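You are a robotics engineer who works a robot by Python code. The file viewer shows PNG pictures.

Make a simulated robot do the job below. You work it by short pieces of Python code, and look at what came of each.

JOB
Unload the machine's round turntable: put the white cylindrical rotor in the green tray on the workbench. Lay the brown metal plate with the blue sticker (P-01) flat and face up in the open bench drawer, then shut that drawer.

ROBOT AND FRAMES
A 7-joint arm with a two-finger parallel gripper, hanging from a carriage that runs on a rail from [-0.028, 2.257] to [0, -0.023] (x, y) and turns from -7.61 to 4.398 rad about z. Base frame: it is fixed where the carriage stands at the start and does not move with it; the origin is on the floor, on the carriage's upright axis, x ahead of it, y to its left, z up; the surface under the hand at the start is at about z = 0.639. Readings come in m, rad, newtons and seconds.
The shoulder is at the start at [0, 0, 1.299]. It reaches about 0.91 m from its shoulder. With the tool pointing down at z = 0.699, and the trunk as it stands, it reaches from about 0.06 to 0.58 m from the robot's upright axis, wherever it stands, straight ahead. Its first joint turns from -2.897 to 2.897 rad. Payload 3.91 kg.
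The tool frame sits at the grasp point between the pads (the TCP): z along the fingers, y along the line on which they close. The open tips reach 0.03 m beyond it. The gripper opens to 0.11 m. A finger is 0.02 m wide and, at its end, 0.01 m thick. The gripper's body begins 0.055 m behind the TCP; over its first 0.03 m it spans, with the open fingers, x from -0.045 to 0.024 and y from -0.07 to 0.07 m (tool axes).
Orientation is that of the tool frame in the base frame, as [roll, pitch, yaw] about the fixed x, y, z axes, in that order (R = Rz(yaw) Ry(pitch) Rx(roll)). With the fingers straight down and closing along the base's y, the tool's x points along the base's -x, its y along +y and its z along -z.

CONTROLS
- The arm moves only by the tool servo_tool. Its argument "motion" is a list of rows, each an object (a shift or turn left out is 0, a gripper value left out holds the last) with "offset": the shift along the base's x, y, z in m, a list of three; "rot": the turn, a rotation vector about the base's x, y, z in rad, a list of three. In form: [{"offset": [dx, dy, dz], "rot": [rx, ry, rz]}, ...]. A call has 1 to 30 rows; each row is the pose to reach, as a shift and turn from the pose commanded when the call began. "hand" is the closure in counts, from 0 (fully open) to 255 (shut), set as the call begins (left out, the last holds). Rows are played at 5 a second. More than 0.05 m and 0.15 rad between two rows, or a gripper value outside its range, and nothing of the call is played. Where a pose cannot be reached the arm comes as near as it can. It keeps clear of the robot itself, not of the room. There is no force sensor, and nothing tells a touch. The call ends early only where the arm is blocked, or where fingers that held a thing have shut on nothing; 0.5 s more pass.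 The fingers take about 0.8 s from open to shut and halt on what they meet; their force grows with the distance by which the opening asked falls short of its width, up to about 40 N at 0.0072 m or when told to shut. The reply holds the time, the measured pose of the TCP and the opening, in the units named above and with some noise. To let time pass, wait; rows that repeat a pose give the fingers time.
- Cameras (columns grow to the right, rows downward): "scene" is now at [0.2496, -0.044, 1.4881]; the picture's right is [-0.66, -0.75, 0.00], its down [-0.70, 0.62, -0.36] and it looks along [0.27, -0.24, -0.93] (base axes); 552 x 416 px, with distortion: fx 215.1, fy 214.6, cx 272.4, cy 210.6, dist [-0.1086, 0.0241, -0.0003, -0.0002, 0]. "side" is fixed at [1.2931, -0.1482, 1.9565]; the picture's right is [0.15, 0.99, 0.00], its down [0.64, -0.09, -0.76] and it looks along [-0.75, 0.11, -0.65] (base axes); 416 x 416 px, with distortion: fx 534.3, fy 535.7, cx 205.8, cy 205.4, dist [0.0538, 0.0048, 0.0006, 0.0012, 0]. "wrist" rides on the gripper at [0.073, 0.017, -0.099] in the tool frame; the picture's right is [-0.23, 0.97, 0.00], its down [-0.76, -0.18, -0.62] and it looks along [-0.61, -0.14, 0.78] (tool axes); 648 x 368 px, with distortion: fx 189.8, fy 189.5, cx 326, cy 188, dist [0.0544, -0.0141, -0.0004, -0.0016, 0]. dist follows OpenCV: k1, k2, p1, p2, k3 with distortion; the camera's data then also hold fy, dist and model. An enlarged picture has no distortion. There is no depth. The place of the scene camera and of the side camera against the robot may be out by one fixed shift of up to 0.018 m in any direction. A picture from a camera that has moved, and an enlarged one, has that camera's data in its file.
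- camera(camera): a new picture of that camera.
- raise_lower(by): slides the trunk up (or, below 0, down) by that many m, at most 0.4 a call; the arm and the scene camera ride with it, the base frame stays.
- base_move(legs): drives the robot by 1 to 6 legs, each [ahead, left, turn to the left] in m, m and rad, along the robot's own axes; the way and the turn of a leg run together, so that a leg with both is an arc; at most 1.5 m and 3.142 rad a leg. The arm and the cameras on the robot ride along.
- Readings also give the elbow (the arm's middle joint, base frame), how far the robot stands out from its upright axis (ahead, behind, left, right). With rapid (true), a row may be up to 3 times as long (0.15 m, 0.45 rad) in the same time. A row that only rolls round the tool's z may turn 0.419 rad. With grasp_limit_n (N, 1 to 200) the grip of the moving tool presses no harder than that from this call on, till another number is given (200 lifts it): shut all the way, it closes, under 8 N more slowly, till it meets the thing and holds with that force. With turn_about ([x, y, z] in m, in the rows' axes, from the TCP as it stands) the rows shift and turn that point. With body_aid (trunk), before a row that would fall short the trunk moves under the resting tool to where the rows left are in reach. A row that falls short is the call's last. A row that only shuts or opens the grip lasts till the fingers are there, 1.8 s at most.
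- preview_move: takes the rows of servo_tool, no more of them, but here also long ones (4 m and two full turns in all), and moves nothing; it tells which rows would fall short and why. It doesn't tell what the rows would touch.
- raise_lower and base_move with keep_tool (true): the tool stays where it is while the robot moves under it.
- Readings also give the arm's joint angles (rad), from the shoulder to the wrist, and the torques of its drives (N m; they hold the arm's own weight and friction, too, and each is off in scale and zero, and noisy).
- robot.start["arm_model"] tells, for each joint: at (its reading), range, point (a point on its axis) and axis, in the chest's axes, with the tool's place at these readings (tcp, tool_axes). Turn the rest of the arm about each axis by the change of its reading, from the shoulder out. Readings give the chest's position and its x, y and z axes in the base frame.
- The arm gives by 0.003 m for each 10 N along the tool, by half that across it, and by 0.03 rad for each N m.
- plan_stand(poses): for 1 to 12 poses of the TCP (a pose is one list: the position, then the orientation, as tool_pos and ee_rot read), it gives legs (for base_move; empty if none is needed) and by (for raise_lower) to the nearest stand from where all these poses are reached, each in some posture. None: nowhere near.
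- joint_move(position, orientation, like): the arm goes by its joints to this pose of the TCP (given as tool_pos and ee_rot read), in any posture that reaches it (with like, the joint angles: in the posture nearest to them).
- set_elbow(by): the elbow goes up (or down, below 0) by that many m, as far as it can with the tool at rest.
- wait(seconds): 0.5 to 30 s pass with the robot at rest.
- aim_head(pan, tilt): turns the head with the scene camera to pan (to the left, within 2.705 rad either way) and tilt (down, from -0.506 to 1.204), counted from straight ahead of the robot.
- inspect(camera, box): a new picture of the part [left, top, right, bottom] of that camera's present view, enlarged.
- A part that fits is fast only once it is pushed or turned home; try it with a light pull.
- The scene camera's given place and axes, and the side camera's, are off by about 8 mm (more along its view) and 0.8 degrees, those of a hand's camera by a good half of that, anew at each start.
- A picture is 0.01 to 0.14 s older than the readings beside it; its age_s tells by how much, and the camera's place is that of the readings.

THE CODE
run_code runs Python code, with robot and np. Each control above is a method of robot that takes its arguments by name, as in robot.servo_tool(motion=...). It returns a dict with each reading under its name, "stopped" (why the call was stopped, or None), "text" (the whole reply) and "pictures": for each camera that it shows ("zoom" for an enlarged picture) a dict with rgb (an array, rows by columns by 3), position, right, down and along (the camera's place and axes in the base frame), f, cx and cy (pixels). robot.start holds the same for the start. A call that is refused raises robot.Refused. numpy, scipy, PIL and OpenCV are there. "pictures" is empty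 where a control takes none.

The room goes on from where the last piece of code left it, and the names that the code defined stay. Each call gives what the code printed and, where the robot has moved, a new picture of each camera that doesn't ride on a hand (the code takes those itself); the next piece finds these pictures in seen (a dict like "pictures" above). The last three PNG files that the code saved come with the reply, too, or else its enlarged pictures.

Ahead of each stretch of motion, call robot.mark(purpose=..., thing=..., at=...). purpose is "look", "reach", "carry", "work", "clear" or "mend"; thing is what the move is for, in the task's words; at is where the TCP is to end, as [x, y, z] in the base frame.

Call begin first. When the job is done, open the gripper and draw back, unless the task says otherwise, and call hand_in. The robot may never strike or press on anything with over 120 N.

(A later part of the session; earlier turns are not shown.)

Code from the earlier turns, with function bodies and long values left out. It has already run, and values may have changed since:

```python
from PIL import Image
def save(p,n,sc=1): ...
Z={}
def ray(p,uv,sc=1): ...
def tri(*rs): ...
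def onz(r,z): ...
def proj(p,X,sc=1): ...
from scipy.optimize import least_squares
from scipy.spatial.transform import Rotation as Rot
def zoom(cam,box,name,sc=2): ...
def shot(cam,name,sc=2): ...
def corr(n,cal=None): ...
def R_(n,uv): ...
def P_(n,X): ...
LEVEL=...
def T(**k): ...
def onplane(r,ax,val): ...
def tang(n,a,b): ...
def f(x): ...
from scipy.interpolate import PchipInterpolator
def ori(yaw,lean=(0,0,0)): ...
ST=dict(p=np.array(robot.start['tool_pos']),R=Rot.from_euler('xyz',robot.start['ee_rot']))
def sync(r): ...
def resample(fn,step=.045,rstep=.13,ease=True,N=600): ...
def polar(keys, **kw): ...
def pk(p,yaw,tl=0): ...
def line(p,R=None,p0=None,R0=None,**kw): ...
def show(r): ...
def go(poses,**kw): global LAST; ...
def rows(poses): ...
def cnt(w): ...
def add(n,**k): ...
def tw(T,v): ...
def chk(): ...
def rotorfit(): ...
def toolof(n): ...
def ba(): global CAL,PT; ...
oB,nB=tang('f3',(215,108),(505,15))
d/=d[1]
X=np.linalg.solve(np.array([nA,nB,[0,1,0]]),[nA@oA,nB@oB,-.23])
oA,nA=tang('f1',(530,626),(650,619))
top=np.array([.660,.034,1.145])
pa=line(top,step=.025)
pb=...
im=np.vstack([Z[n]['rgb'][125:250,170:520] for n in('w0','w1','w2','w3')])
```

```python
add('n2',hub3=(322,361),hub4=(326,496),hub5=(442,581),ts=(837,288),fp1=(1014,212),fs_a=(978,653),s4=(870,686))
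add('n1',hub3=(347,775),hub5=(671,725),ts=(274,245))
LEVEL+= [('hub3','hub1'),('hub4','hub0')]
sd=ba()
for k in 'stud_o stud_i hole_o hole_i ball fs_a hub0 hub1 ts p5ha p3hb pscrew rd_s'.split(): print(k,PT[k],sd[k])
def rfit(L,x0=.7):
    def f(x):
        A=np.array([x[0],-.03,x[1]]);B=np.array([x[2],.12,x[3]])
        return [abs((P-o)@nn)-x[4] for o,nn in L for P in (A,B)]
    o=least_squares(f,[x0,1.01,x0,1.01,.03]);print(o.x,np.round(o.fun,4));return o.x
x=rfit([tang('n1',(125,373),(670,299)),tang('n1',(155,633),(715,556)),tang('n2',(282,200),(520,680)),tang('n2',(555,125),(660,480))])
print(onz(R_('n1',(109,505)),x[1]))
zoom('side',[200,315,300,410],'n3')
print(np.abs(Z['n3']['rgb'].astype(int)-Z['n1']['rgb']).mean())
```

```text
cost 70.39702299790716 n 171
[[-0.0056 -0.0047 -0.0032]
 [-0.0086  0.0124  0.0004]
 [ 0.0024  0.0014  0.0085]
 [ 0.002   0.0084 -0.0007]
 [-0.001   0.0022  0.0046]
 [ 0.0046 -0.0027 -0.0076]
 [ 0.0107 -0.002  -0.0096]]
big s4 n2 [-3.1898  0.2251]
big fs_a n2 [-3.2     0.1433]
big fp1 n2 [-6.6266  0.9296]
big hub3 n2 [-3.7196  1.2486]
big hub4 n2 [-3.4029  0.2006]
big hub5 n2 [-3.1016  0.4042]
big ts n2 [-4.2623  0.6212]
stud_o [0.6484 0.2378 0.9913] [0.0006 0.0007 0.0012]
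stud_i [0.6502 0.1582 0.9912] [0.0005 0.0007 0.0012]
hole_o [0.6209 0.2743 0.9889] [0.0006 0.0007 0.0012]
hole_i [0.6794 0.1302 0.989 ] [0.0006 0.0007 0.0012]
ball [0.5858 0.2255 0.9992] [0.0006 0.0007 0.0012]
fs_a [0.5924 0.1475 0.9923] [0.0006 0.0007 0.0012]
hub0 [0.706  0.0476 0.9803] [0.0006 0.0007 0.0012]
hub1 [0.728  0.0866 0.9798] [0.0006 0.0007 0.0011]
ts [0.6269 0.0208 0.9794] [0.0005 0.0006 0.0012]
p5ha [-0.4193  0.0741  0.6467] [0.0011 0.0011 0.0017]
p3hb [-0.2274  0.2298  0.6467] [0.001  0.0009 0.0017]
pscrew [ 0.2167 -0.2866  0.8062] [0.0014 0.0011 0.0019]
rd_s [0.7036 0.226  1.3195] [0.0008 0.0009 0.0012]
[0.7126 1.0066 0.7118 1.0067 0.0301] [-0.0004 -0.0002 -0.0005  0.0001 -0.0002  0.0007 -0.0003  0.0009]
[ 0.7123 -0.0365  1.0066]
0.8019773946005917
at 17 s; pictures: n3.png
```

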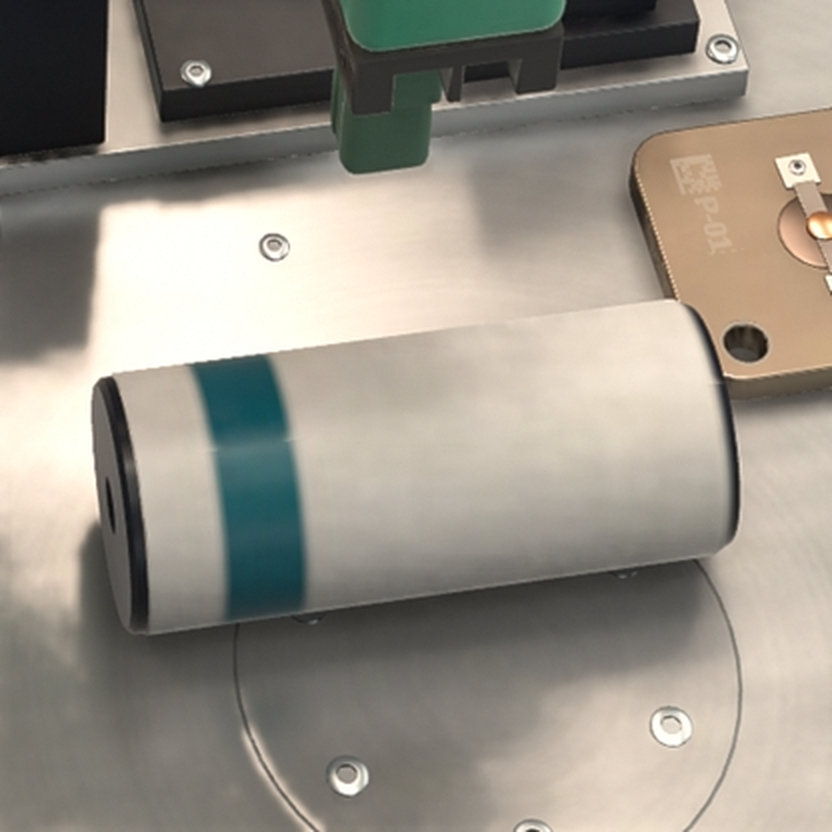

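```python
def spline(keys,**kw):
    # keys: list of (p,R) after the present pose
    K=[(ST['p'],ST['R'])]+[(np.array(p,float),R) for p,R in keys]
    P=np.array([k[0] for k in K]);V=np.array([(k[1]*K[0][1].inv()).as_rotvec() for k in K])
    d=np.r_[0,np.cumsum(np.linalg.norm(np.diff(P,axis=0),axis=1)+1e-4)]
    I=PchipInterpolator(d/d[-1],np.c_[P,V])
    def fn(t):
        v=I(t);return v[:3],Rot.from_rotvec(v[3:])*K[0][1]
    return resample(fn,N=200,**kw)
print(onz(R_('n1',(719,383)),1.0365),onz(R_('n1',(137,470)),1.0365))
Rg=ori(np.radians(-89.7),[0,np.radians(-9),0]);zt=Rg.apply([0,0,1]);print(zt)
C=np.array([.7115,.0368,1.007]);G=C-zt*.0105
pp=spline([(G-zt*.07,Rg),(G,Rg)],step=.018,rstep=.06)
t=robot.preview_move(motion=rows(pp))['text'];print(len(pp),t)
if 'every row' in t:
    robot.mark(purpose='mend',thing='white cylindrical rotor',at=[float(v) for v in G])
    r=go(pp,hand=cnt(.082))
    r=go([(ST['p'],ST['R'])],hand=255)
    shot('wrist','w4');zoom('side',[200,315,300,410],'o1')
```

```text
[0.7203 0.107  1.0365] [ 0.723  -0.0322  1.0365]
[ 0.1564  0.     -0.9877]
9 every row is in reach
{'stopped': None, 'time': 18.9, 'tool_pos': [0.7113, 0.0372, 1.0183], 'ee_rot': [-2.983, -0.001, -1.57], 'gripper_width': 0.0817, 'joint angles': [-0.529, 1.442, -1.552, 0.688, 1.41, -1.337, -1.159], 'joint torques': [0.59, 37.43, 7.18, -0.33, -0.09, -0.07, 0.14], 'elbow': [0.35, -0.0617, 1.2519], 'chest position': [0.0005, 0.0002, 1.2992]}
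{'stopped': None, 'time': 20.0, 'tool_pos': [0.7115, 0.0383, 1.0202], 'ee_rot': [-2.981, 0.001, -1.57], 'gripper_width': 0.0595, 'joint angles': [-0.529, 1.442, -1.55, 0.686, 1.41, -1.337, -1.159], 'joint torques': [0.0, 36.19, 7.22, -0.03, 0.55, -0.38, 0.14], 'elbow': [0.3482, -0.0644, 1.2536], 'chest position': [0.0007, 0.0001, 1.2992]}
at 20 s; pictures: scene, side, w4.png, o1.png
```

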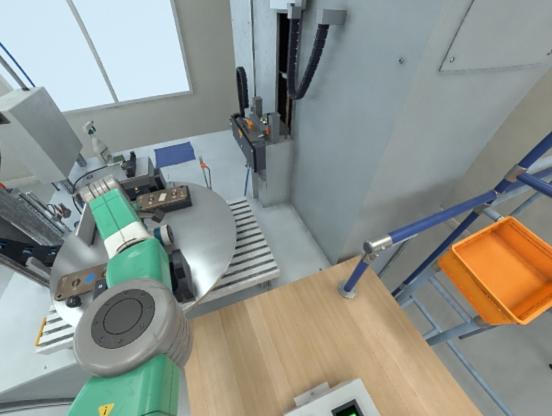

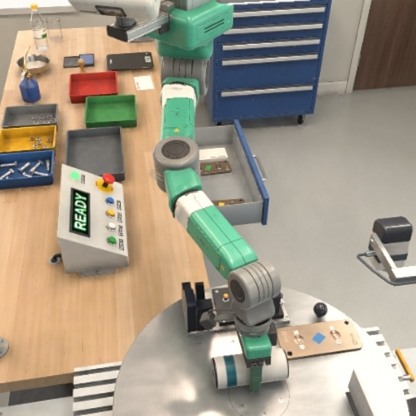

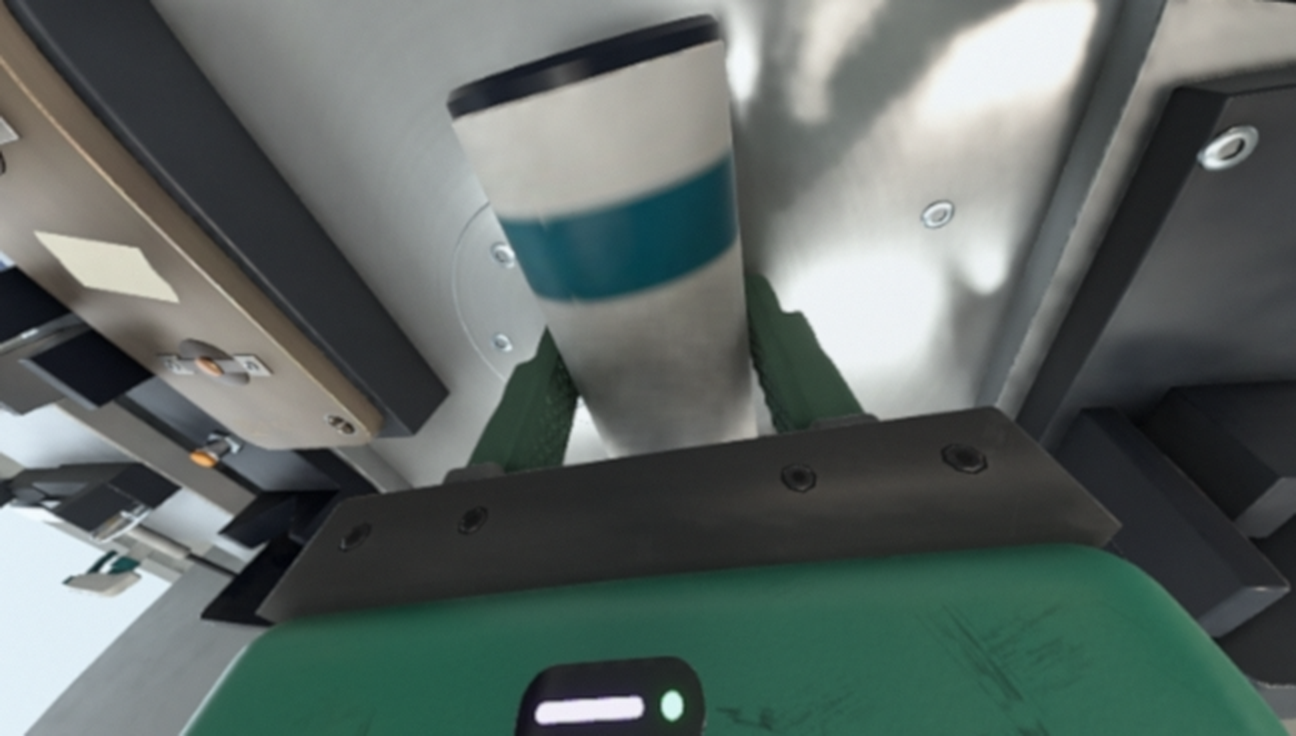

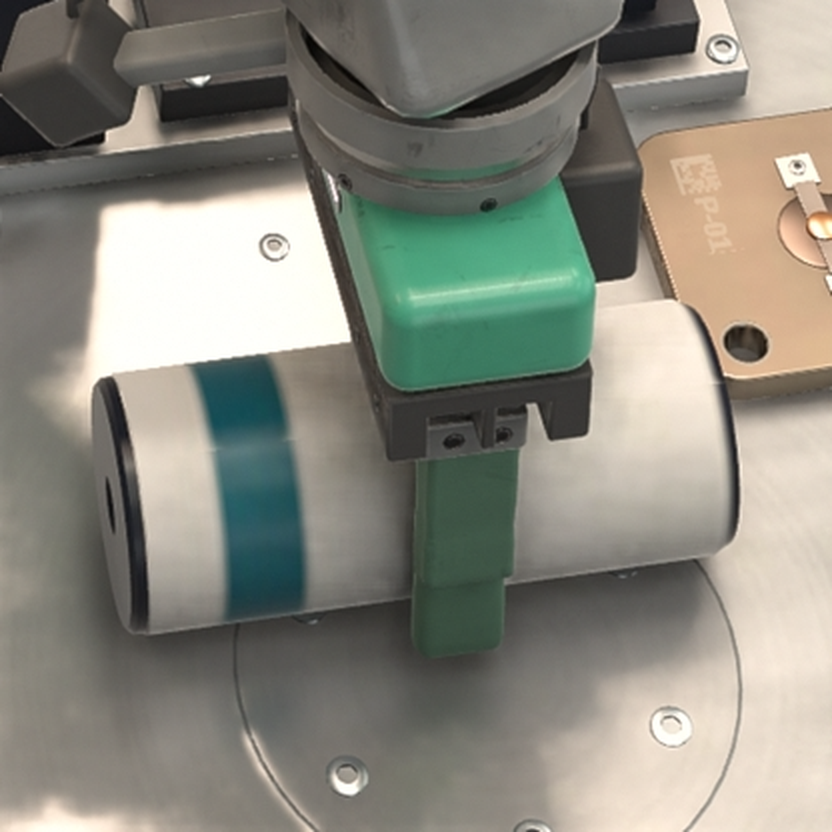

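```python
zoom('wrist',[200,0,420,150],'o2')
robot.mark(purpose='mend',thing='white cylindrical rotor',at=[float(v) for v in G+[0,0,.012]])
r=go([(G+[0,0,d],Rg) for d in(.002,.005,.008,.011,.012)])
zoom('wrist',[200,0,420,150],'o3');zoom('side',[200,315,300,410],'o4')
print(toolof('o2')[0],toolof('o3')[0])
```

```text
{'stopped': None, 'time': 21.4, 'tool_pos': [0.7086, 0.039, 1.02], 'ee_rot': [-2.987, 0.002, -1.563], 'gripper_width': 0.0598, 'joint angles': [-0.525, 1.443, -1.546, 0.695, 1.408, -1.346, -1.159], 'joint torques': [0.65, 59.6, 15.43, 0.12, -0.54, 0.38, 0.25], 'elbow': [0.3455, -0.0645, 1.2541], 'chest position': [-0.0022, -0.0, 1.2981]}
[0.71   0.0393 1.0205] [0.7076 0.0388 1.0212]
at 21 s; pictures: scene, side, o2.png, o3.png, o4.png
```

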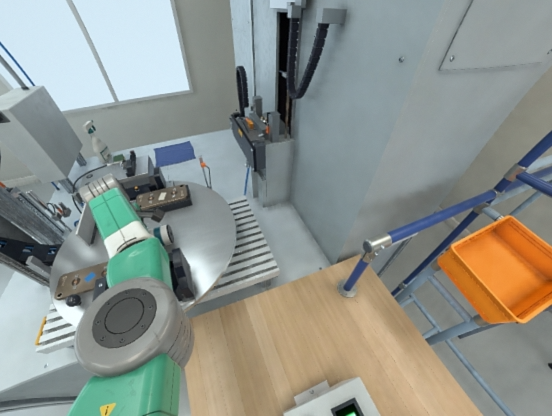

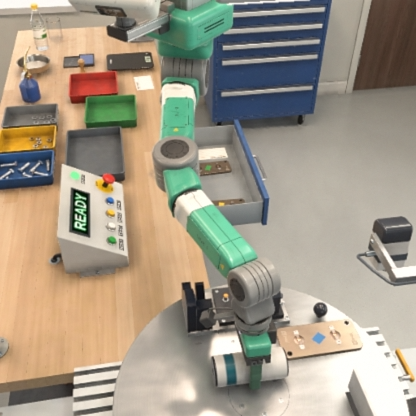

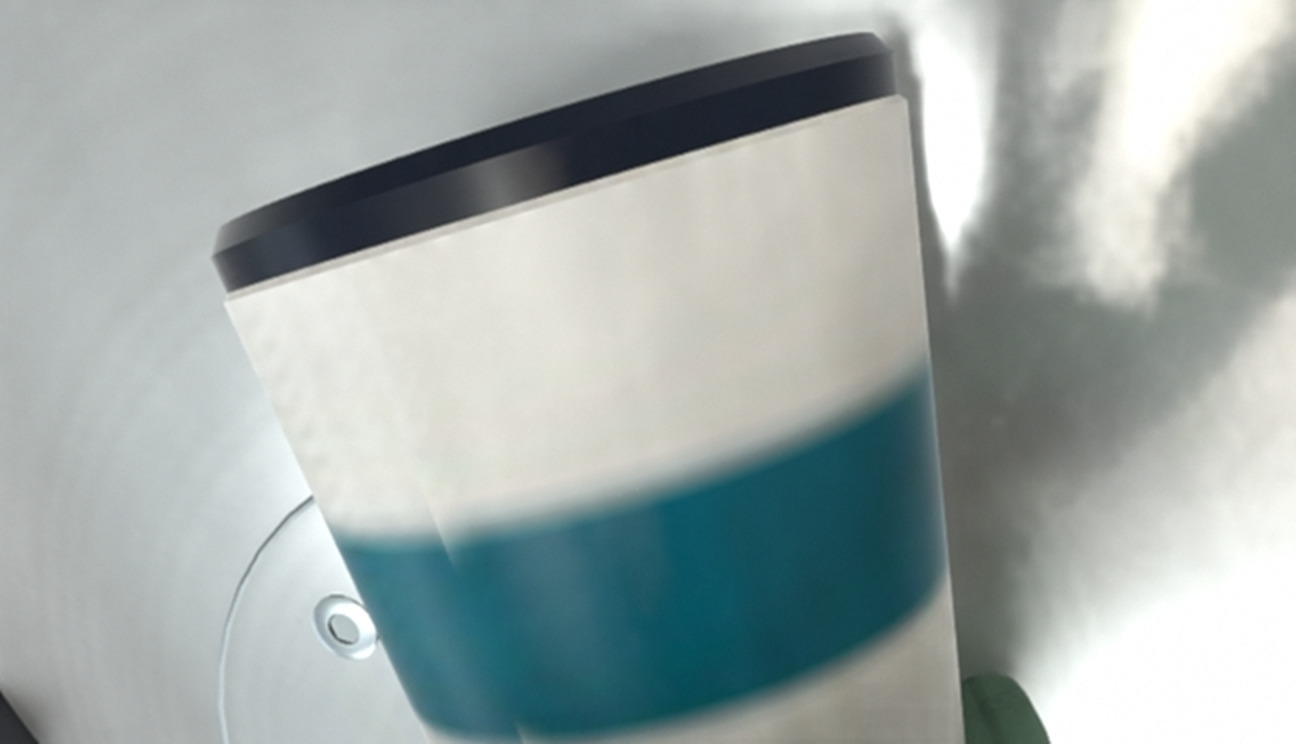

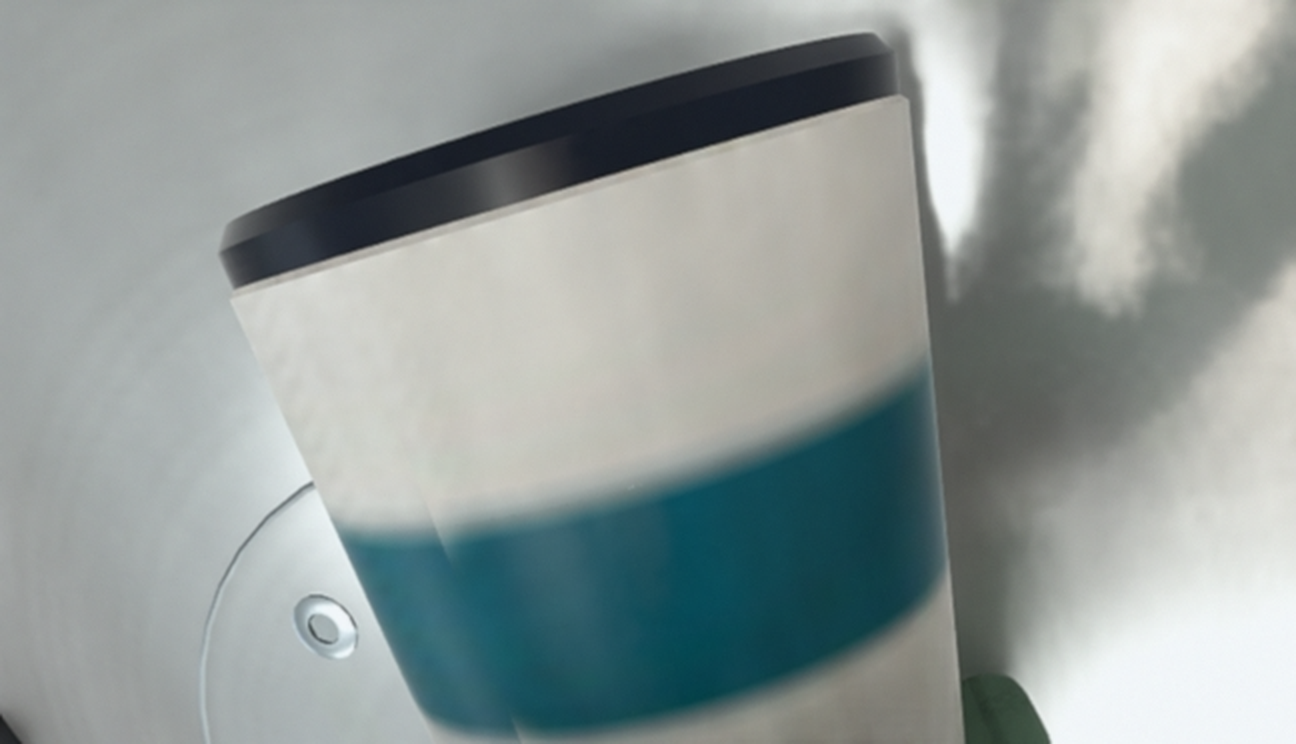

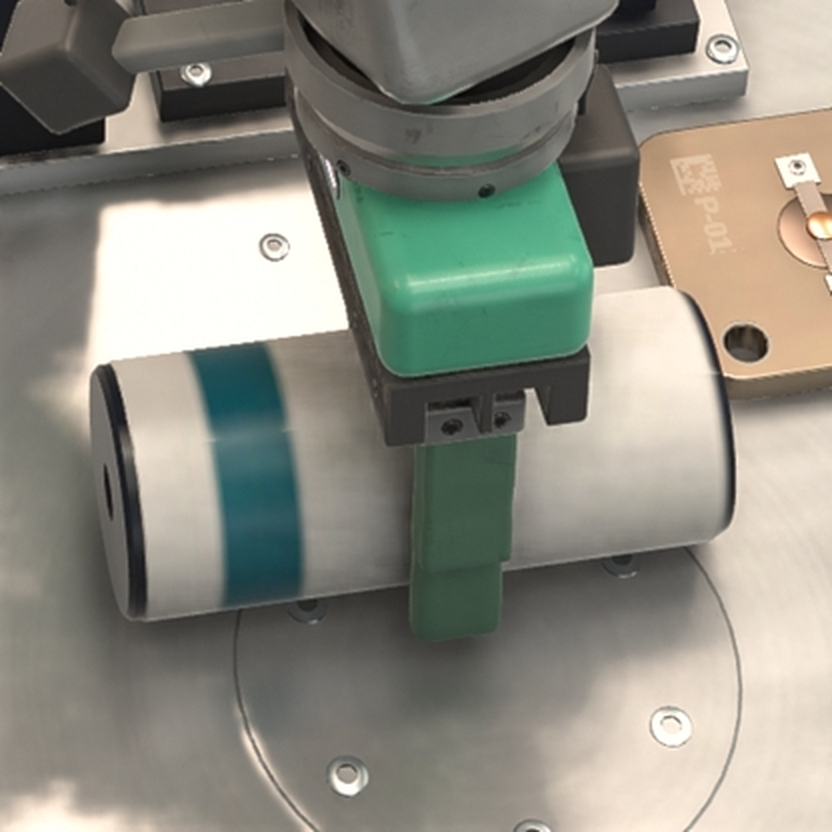

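```python
def go(poses,tol=.02,**kw):
    global LAST
    for i in range(0,len(poses),30):
        ch=poses[i:i+30]
        r=robot.servo_tool(motion=rows(ch),**kw);LAST=r
        if r['stopped'] or np.linalg.norm(np.array(r['tool_pos'])-ch[-1][0])>tol:
            print(r['text']);sync(r);return r
        ST['p'],ST['R']=ch[-1]
    show(r);return r
r=go([(G+[0,0,d],Rg) for d in(.0125,.0135,.0145,.0155,.0165,.017)])
zoom('wrist',[200,0,420,150],'o5');zoom('side',[200,315,300,410],'o6')
print(toolof('o5')[0])
```

```text
{'stopped': None, 'time': 22.8, 'tool_pos': [0.7069, 0.0382, 1.0237], 'ee_rot': [-2.988, -0.001, -1.567], 'gripper_width': 0.0595, 'joint angles': [-0.522, 1.471, -1.597, 0.703, 1.463, -1.335, -1.148], 'joint torques': [0.45, 63.67, 17.63, -0.25, -0.45, 0.88, 0.05], 'elbow': [0.35, -0.0649, 1.2636], 'chest position': [-0.0026, -0.0002, 1.2977]}
[0.7083 0.0392 1.0251]
at 23 s; pictures: scene, side, o5.png, o6.png
```

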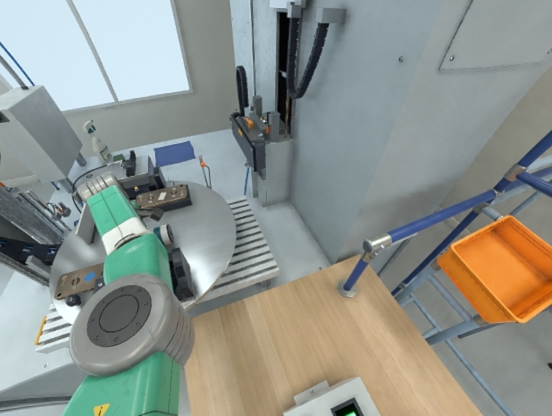

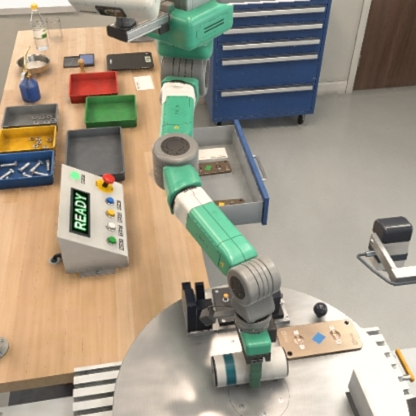

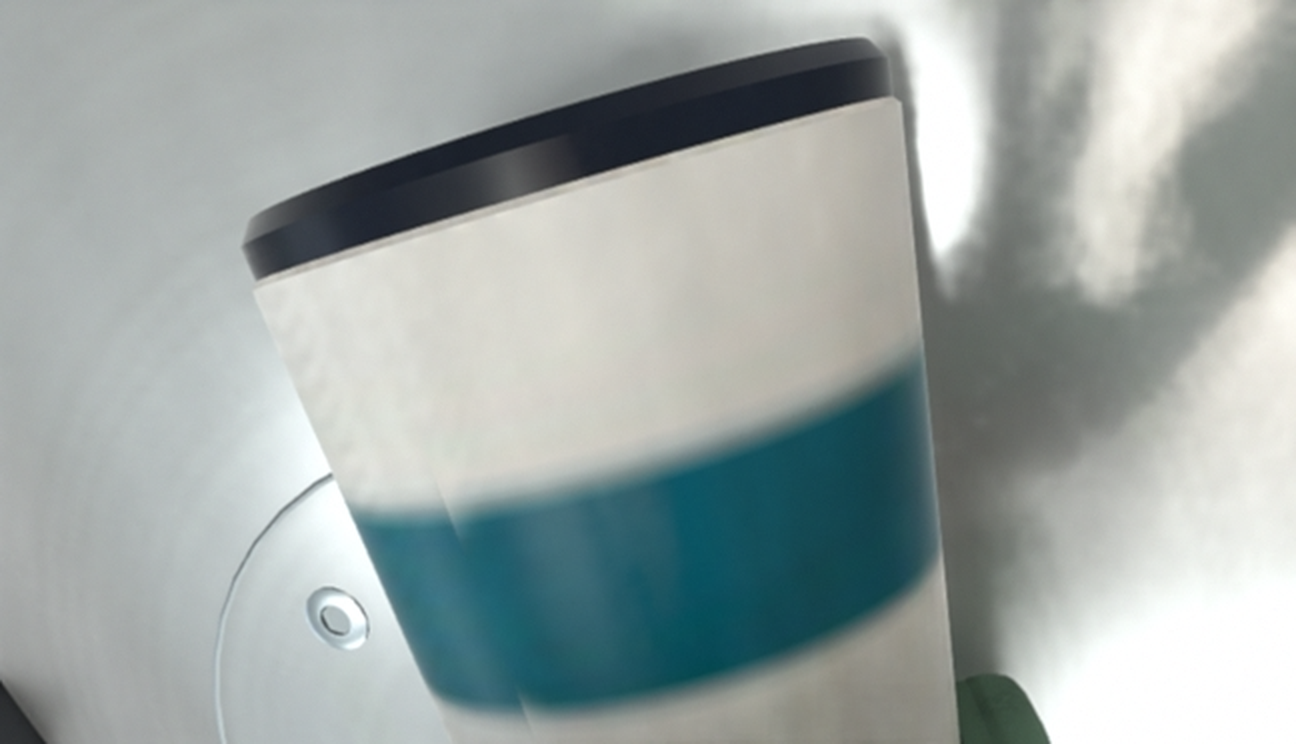

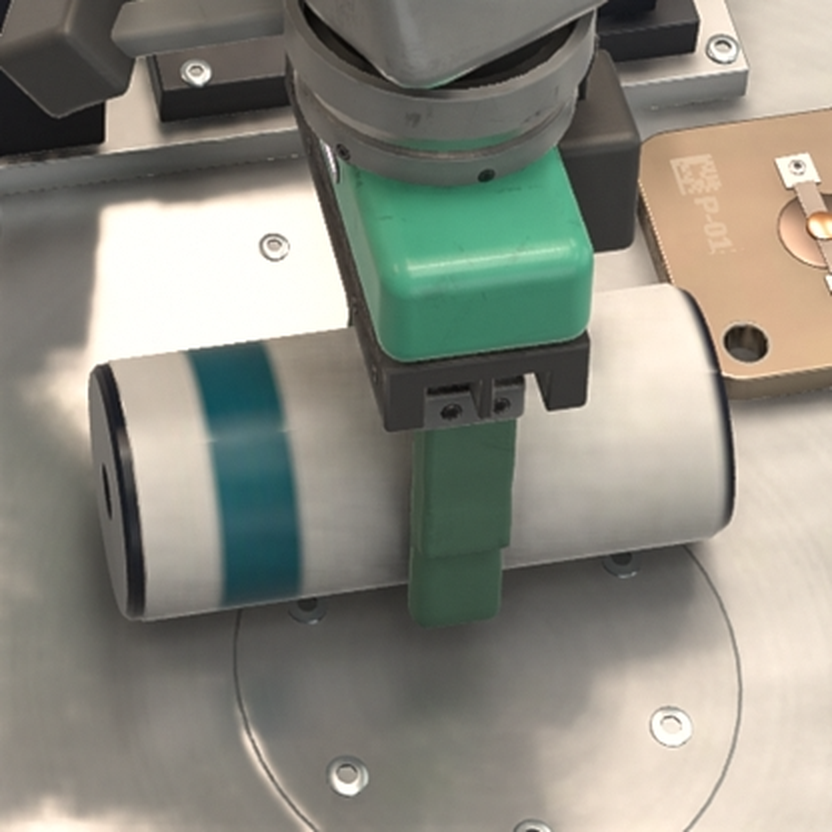

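```python
AM=robot.start['arm_model']
def fk(q,r):
    Rc=np.array(r['chest axes']).T;pc=np.array(r['chest position'])
    R=np.eye(3);t=np.zeros(3);pts=[];axs=[]
    for i in range(7):
        p=np.array(AM['point'][i]);a=np.array(AM['axis'][i]);a/=np.linalg.norm(a)
        pts.append(pc+Rc@(R@p+t));axs.append(Rc@R@a)
        Ri=Rot.from_rotvec(a*(q[i]-AM['at'][i])).as_matrix()
        t=t+R@(p-Ri@p);R=R@Ri
    return np.array(pts),np.array(axs),pc+Rc@(R@np.array(AM['tcp'])+t),Rc@R@np.array(AM['tool_axes']).T
def jac(r,off=.012):
    pts,axs,p,R=fk(r['joint angles'],r);p=p+R[:,2]*off
    return np.c_[np.cross(axs,p-pts),axs]
r=robot.wait(seconds=1.0);show(r)
J=jac(r);print(J)
base=np.array([0.4,37.0,7.3,-0.33,-0.05,-0.1,0.14])
d=np.array(r['joint torques'])-base;print(d)
Wt=1/np.array([.5,1.5,.6,.4,.1,.1,.05])
print(np.linalg.lstsq(J[:,:3]*Wt[:,None],d*Wt,rcond=None)[0])
zoom('wrist',[200,0,420,150],'o7');zoom('side',[200,315,300,410],'o8');zoom('scene',[120,205,212,275],'o9')
```

```text
{'stopped': None, 'time': 23.8, 'tool_pos': [0.707, 0.0383, 1.024], 'ee_rot': [-2.988, 0.001, -1.567], 'gripper_width': 0.0595, 'joint angles': [-0.522, 1.471, -1.597, 0.703, 1.463, -1.335, -1.15], 'joint torques': [0.17, 62.55, 16.94, -0.48, -0.49, 0.81, 0.11], 'elbow': [0.35, -0.0649, 1.2636], 'chest position': [-0.0026, -0.0002, 1.2977]}
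[[ 0.038  -0.712  -0.     -0.0022 -0.0001 -1.    ]
 [ 0.2739 -0.0818  0.6703 -0.2878 -0.9577  0.0008]
 [ 0.0858  0.2001  0.2399  0.9527 -0.2864 -0.1016]
 [-0.1024  0.386   0.0122  0.1051 -0.0036  0.9945]
 [-0.0859  0.1923 -0.013   0.9112  0.4008 -0.0949]
 [ 0.1954  0.0894  0.0302  0.4072 -0.9112  0.0619]
 [-0.0001  0.0001 -0.      0.153   0.0012 -0.9882]]
[-0.23 25.55  9.64 -0.15 -0.44  0.91 -0.03]
[-1.235  -0.2767 39.2911]
at 24 s; pictures: scene, side, o7.png, o8.png, o9.png
```

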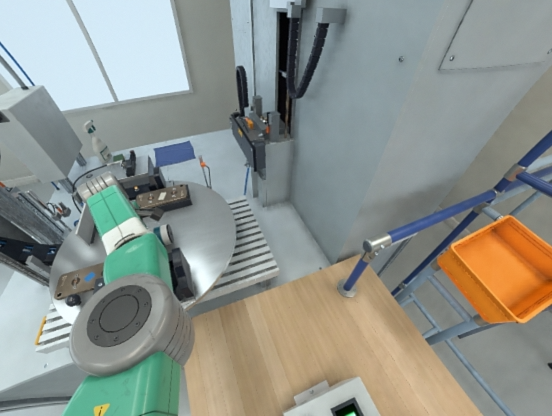

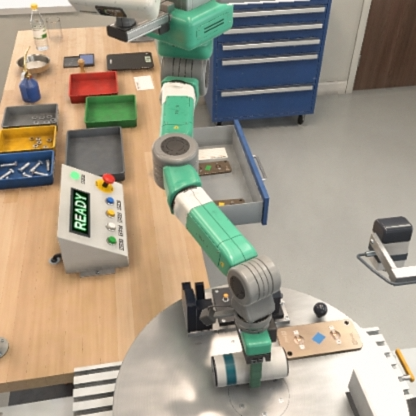

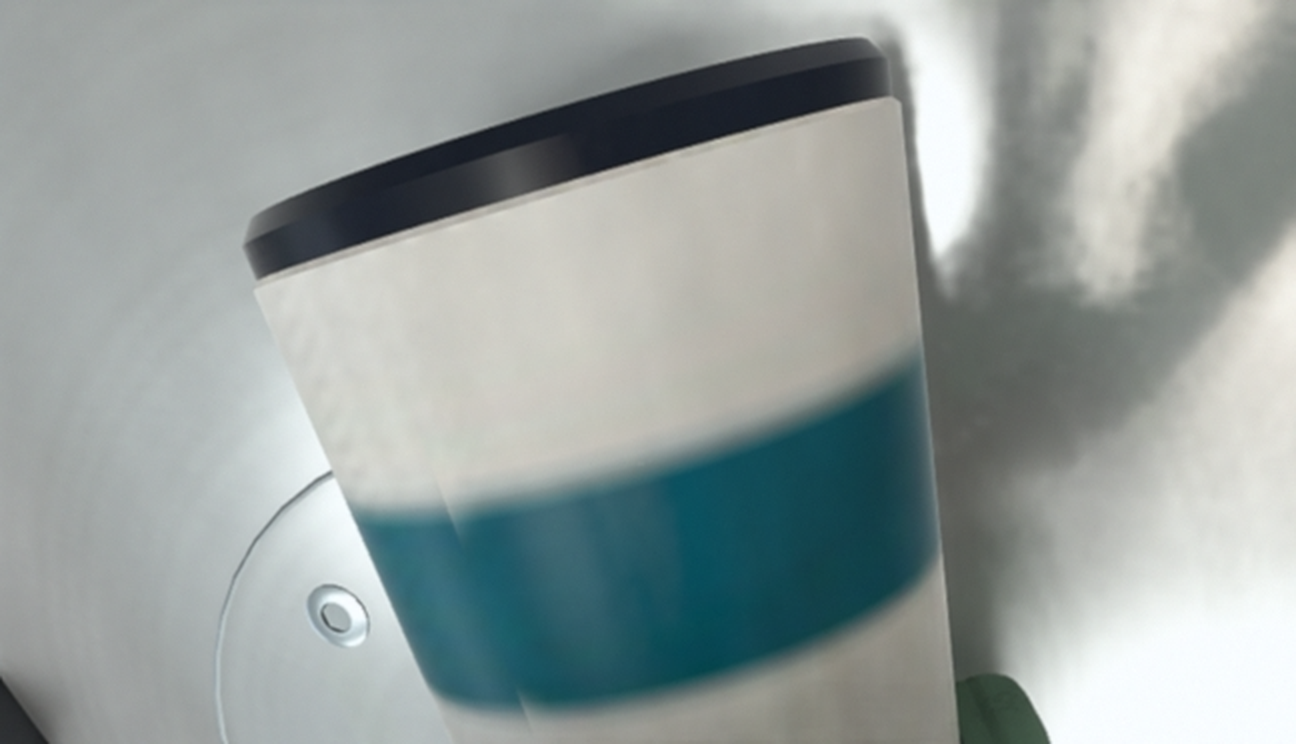

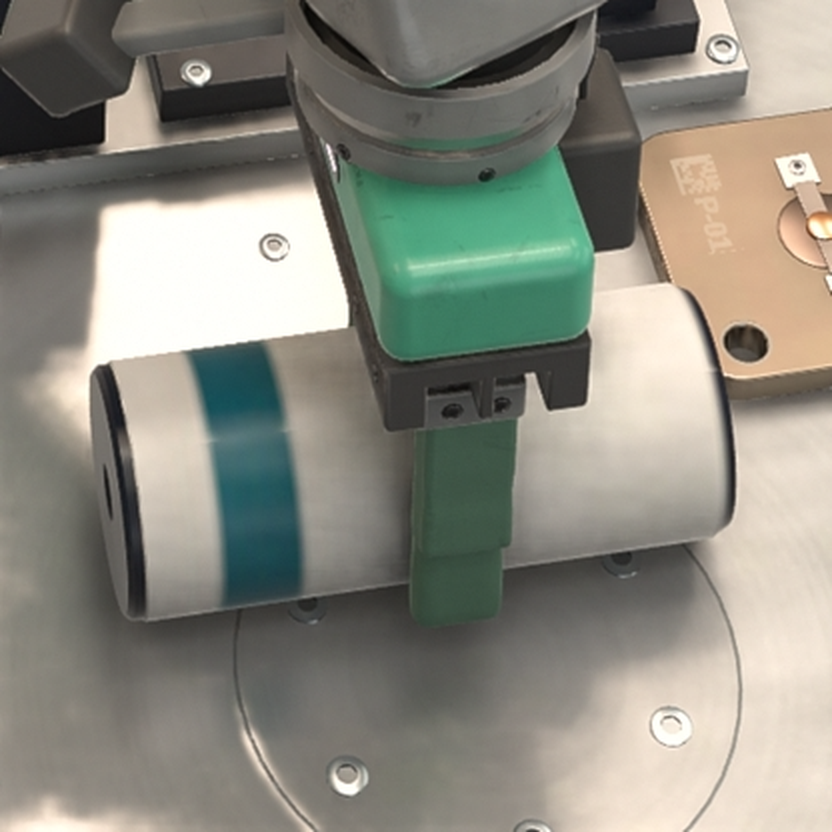

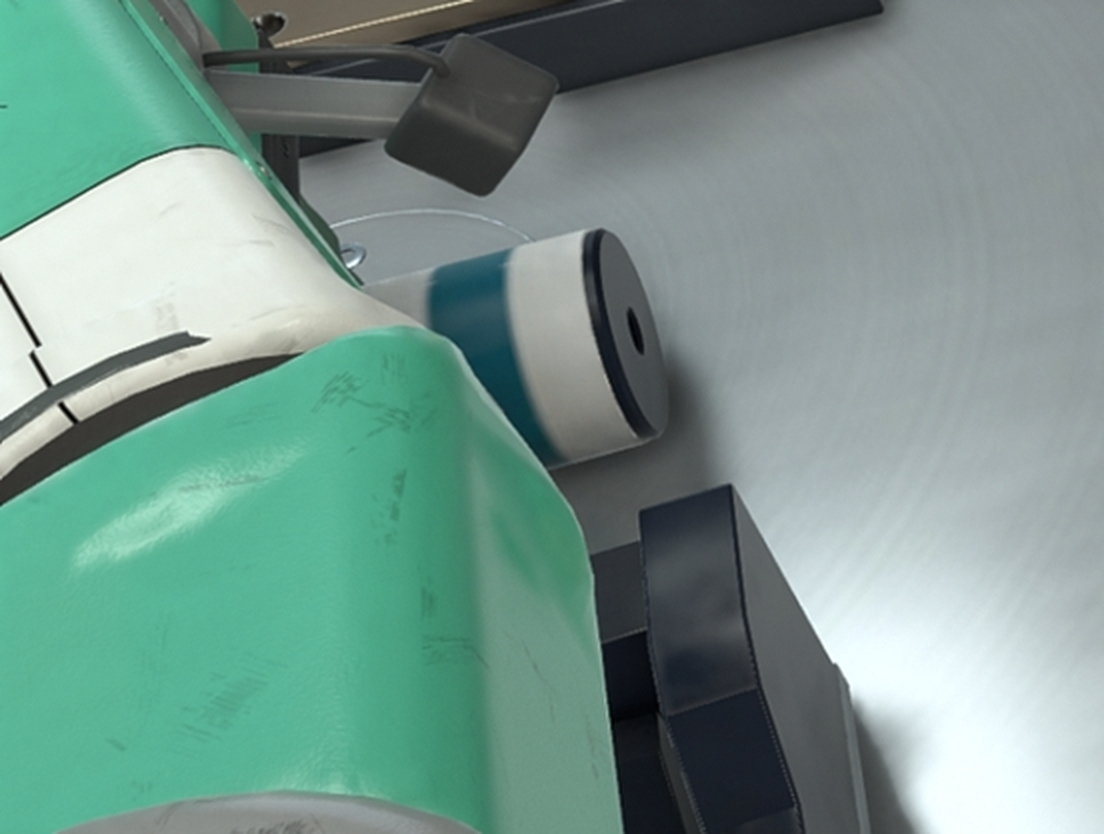

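```python
G2=G+[-.001,.030,-.001]
robot.mark(purpose='mend',thing='white cylindrical rotor',at=[float(v) for v in G2])
r=go([(G+[0,0,d],Rg) for d in(.013,.008,.005)])
r=go([(G+[0,0,.005],Rg),(G+[0,0.002,.005],Rg),(G+[0,.012,.003],Rg),(G+[0,.024,.0],Rg),(G2,Rg)],hand=cnt(.074))
B0=r
r=go([(ST['p'],ST['R'])],hand=255);B1=r
zoom('side',[200,315,300,410],'p1')
def force(r,base):
    J=jac(r);d=np.array(r['joint torques'])-base
    return np.linalg.lstsq(J[:,:3]*Wt[:,None],d*Wt,rcond=None)[0]
base=np.array(B0['joint torques'])
r=go([(G2+[0,0,d],Rg) for d in(.003,.006,.009,.012,.014,.016)]);print(force(r,base))
zoom('side',[200,315,300,410],'p2');shot('wrist','w5')
```

```text
{'stopped': None, 'time': 24.6, 'tool_pos': [0.7087, 0.037, 1.024], 'ee_rot': [-2.991, -0.002, -1.569], 'gripper_width': 0.0595, 'joint angles': [-0.527, 1.466, -1.593, 0.693, 1.457, -1.339, -1.152], 'joint torques': [-0.01, 38.81, 8.73, -1.36, -0.92, 1.81, 0.03], 'elbow': [0.3501, -0.0622, 1.2612], 'chest position': [-0.0017, -0.0001, 1.2982]}
{'stopped': None, 'time': 26.3, 'tool_pos': [0.7102, 0.067, 1.0184], 'ee_rot': [-2.985, -0.008, -1.568], 'gripper_width': 0.0745, 'joint angles': [-0.588, 1.454, -1.588, 0.66, 1.438, -1.33, -1.122], 'joint torques': [-1.33, 34.85, 6.87, -0.4, 0.46, 0.16, 0.16], 'elbow': [0.3506, -0.0439, 1.2587], 'chest position': [0.0005, 0.0003, 1.2981]}
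{'stopped': None, 'time': 27.2, 'tool_pos': [0.7077, 0.0689, 1.0166], 'ee_rot': [-2.991, -0.001, -1.566], 'gripper_width': 0.0595, 'joint angles': [-0.586, 1.452, -1.583, 0.663, 1.442, -1.33, -1.124], 'joint torques': [0.45, 36.69, 6.84, -0.85, -0.35, 0.47, 0.13], 'elbow': [0.3509, -0.0428, 1.2557], 'chest position': [0.0001, 0.0005, 1.2981]}
{'stopped': None, 'time': 28.8, 'tool_pos': [0.7076, 0.0663, 1.0254], 'ee_rot': [-2.989, 0.005, -1.567], 'gripper_width': 0.0595, 'joint angles': [-0.572, 1.463, -1.571, 0.684, 1.44, -1.346, -1.119], 'joint torques': [-1.57, 57.16, 14.43, 0.2, 0.02, 0.52, 0.19], 'elbow': [0.3507, -0.0462, 1.2584], 'chest position': [-0.0014, -0.0008, 1.2995]}
[-2.8311 -0.9129 34.1168]
at 29 s; pictures: scene, side, p1.png, p2.png, w5.png
```

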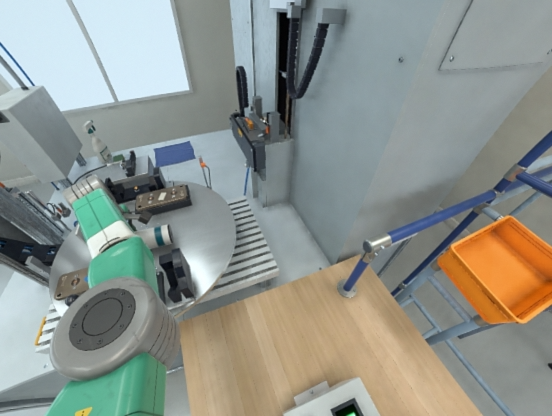

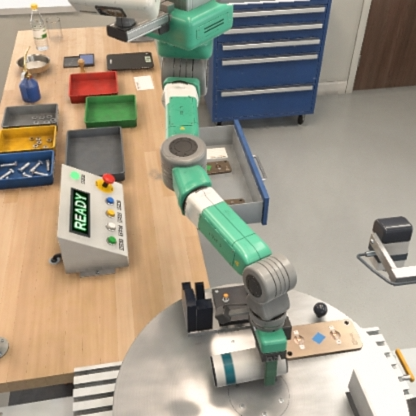

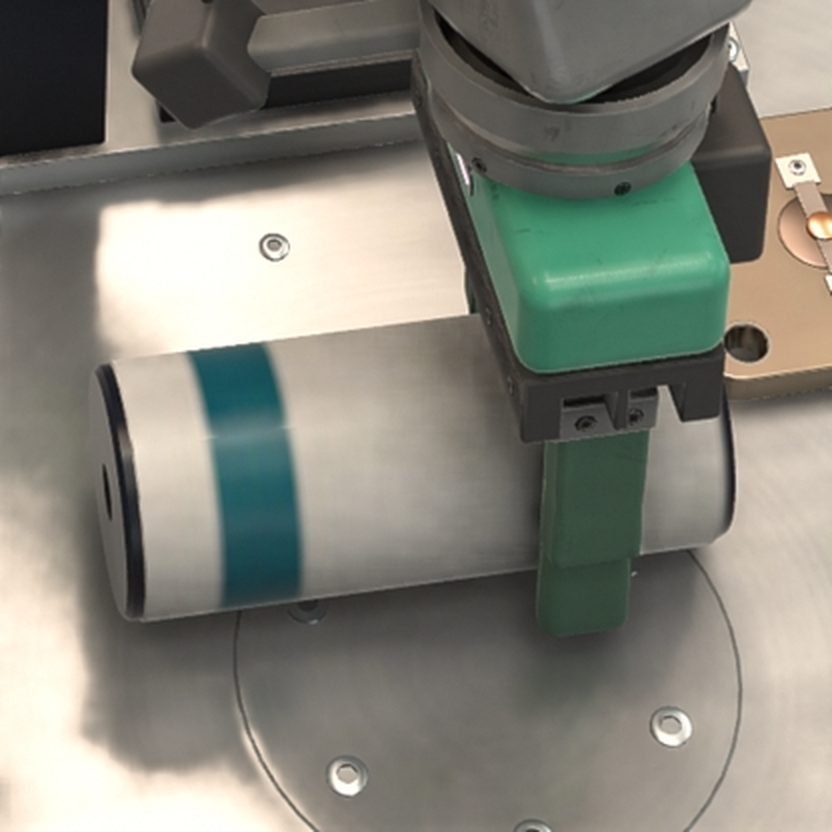

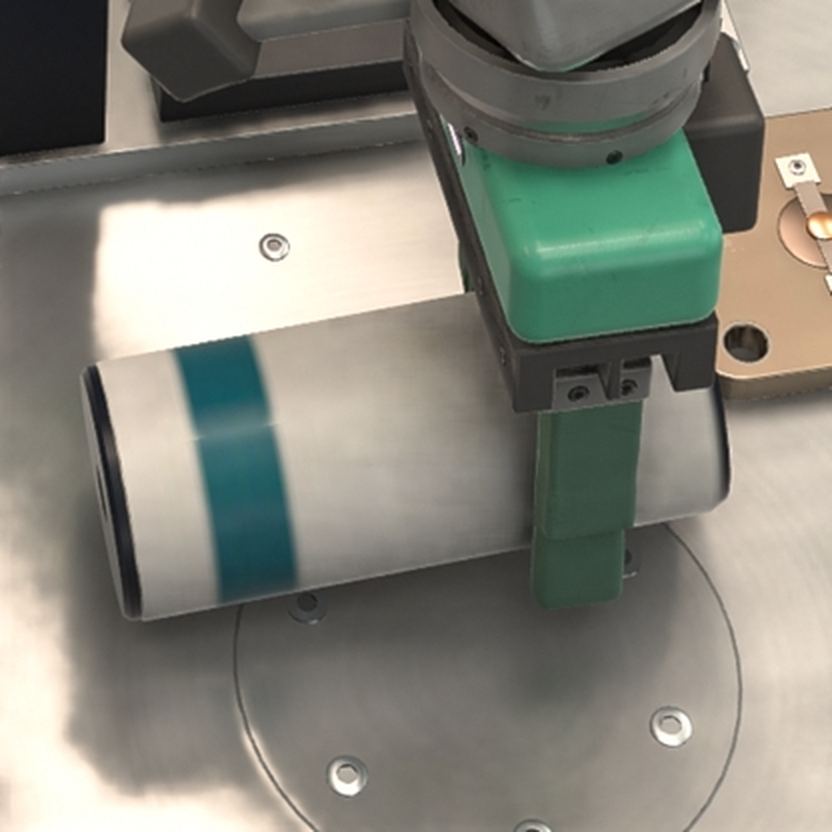

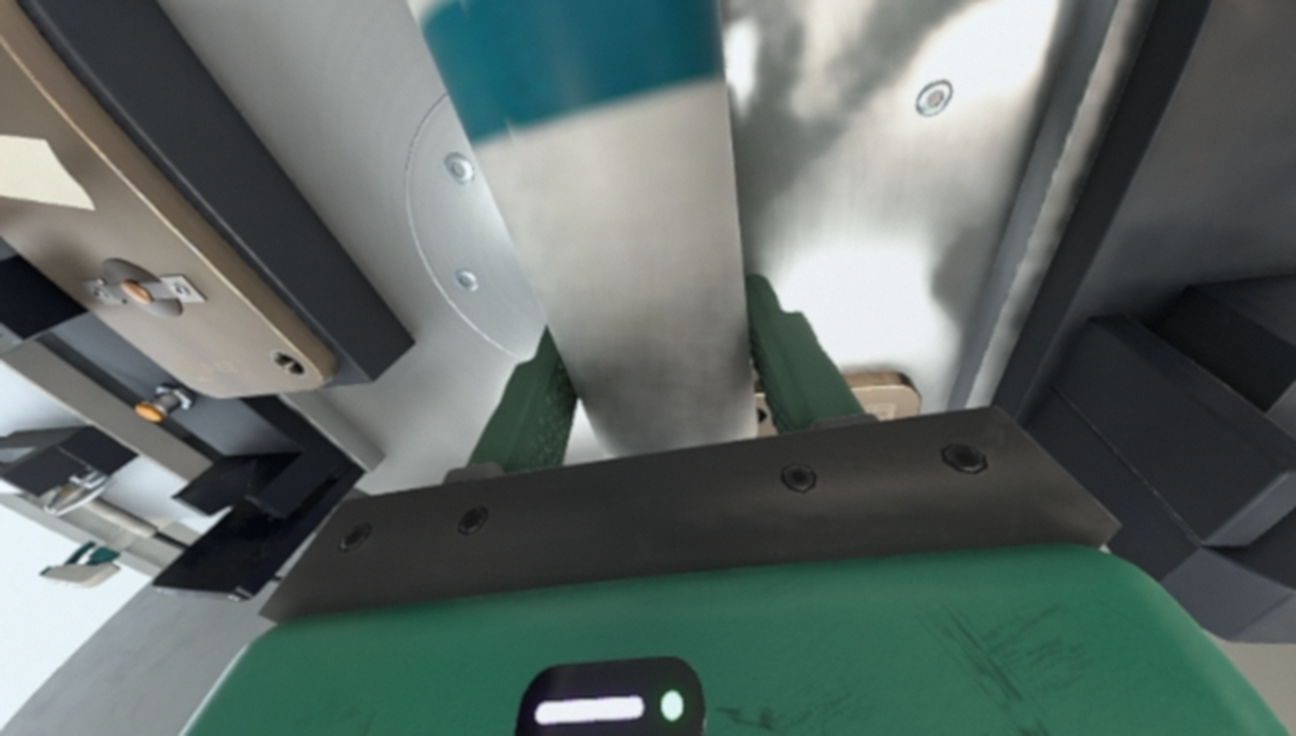

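```python
base=np.array([0.0,36.7,6.9,-0.4,0.0,0.0,0.14])
robot.mark(purpose='mend',thing='white cylindrical rotor',at=[float(v) for v in G2+[0,-.012,.036]])
def piv(h,l=.104):
    from scipy.optimize import brentq
    ph=brentq(lambda a:l*np.sin(a)+.03*np.cos(a)-.03-h,0,1.2);return l*np.cos(ph)-.03*np.sin(ph)-l
r=go([(G2+[0,piv(h),h+.007],Rg) for h in(.011,.015,.020,.025,.028,.029)]);print(force(r,base),ST['p'],toolof('w5')[0])
zoom('side',[200,315,300,410],'p3');shot('wrist','w6');print(toolof('w6')[0])
# gripper geometry and turntable rim
def intool(n,uv,ax,val):
    p,R=toolof(n);o,d=R_(n,uv);return onplane((R.inv().apply(o-p),R.inv().apply(d)),ax,val)
for uv in[(343,500),(262,612),(995,406),(1118,525)]: print(intool('w6',uv,0,.024))
E=np.array([onz(R_('sc1',uv),.977)[:2] for uv in[(484,490),(500,555),(560,622),(660,663),(760,655),(825,595),(848,520),(825,452),(520,400)]])
o=least_squares(lambda x:np.linalg.norm(E-x[:2],axis=1)-x[2],[.75,.05,.3]);print(o.x,o.fun)
```

```text
{'stopped': None, 'time': 30.2, 'tool_pos': [0.7056, 0.0533, 1.0519], 'ee_rot': [-2.995, 0.005, -1.571], 'gripper_width': 0.0595, 'joint angles': [-0.539, 1.494, -1.548, 0.716, 1.442, -1.391, -1.121], 'joint torques': [-1.46, 57.7, 15.2, 0.19, -0.36, 0.98, -0.03], 'elbow': [0.3498, -0.0576, 1.2737], 'chest position': [-0.0018, -0.0008, 1.2995]}
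[ 0.1066  0.7387 32.1156] [0.7089 0.0535 1.0524] [0.708  0.0679 1.0262]
[0.7053 0.054  1.0517]
[ 0.024  -0.0522 -0.0552]
[ 0.024  -0.0516 -0.073 ]
[ 0.024   0.0531 -0.0555]
[ 0.024   0.053  -0.0733]
[0.7531 0.0488 0.2862] [-0.0025  0.0024  0.0034  0.0024  0.001  -0.0096 -0.0012  0.0069 -0.0028]
at 30 s; pictures: scene, side, p3.png, w6.png
```

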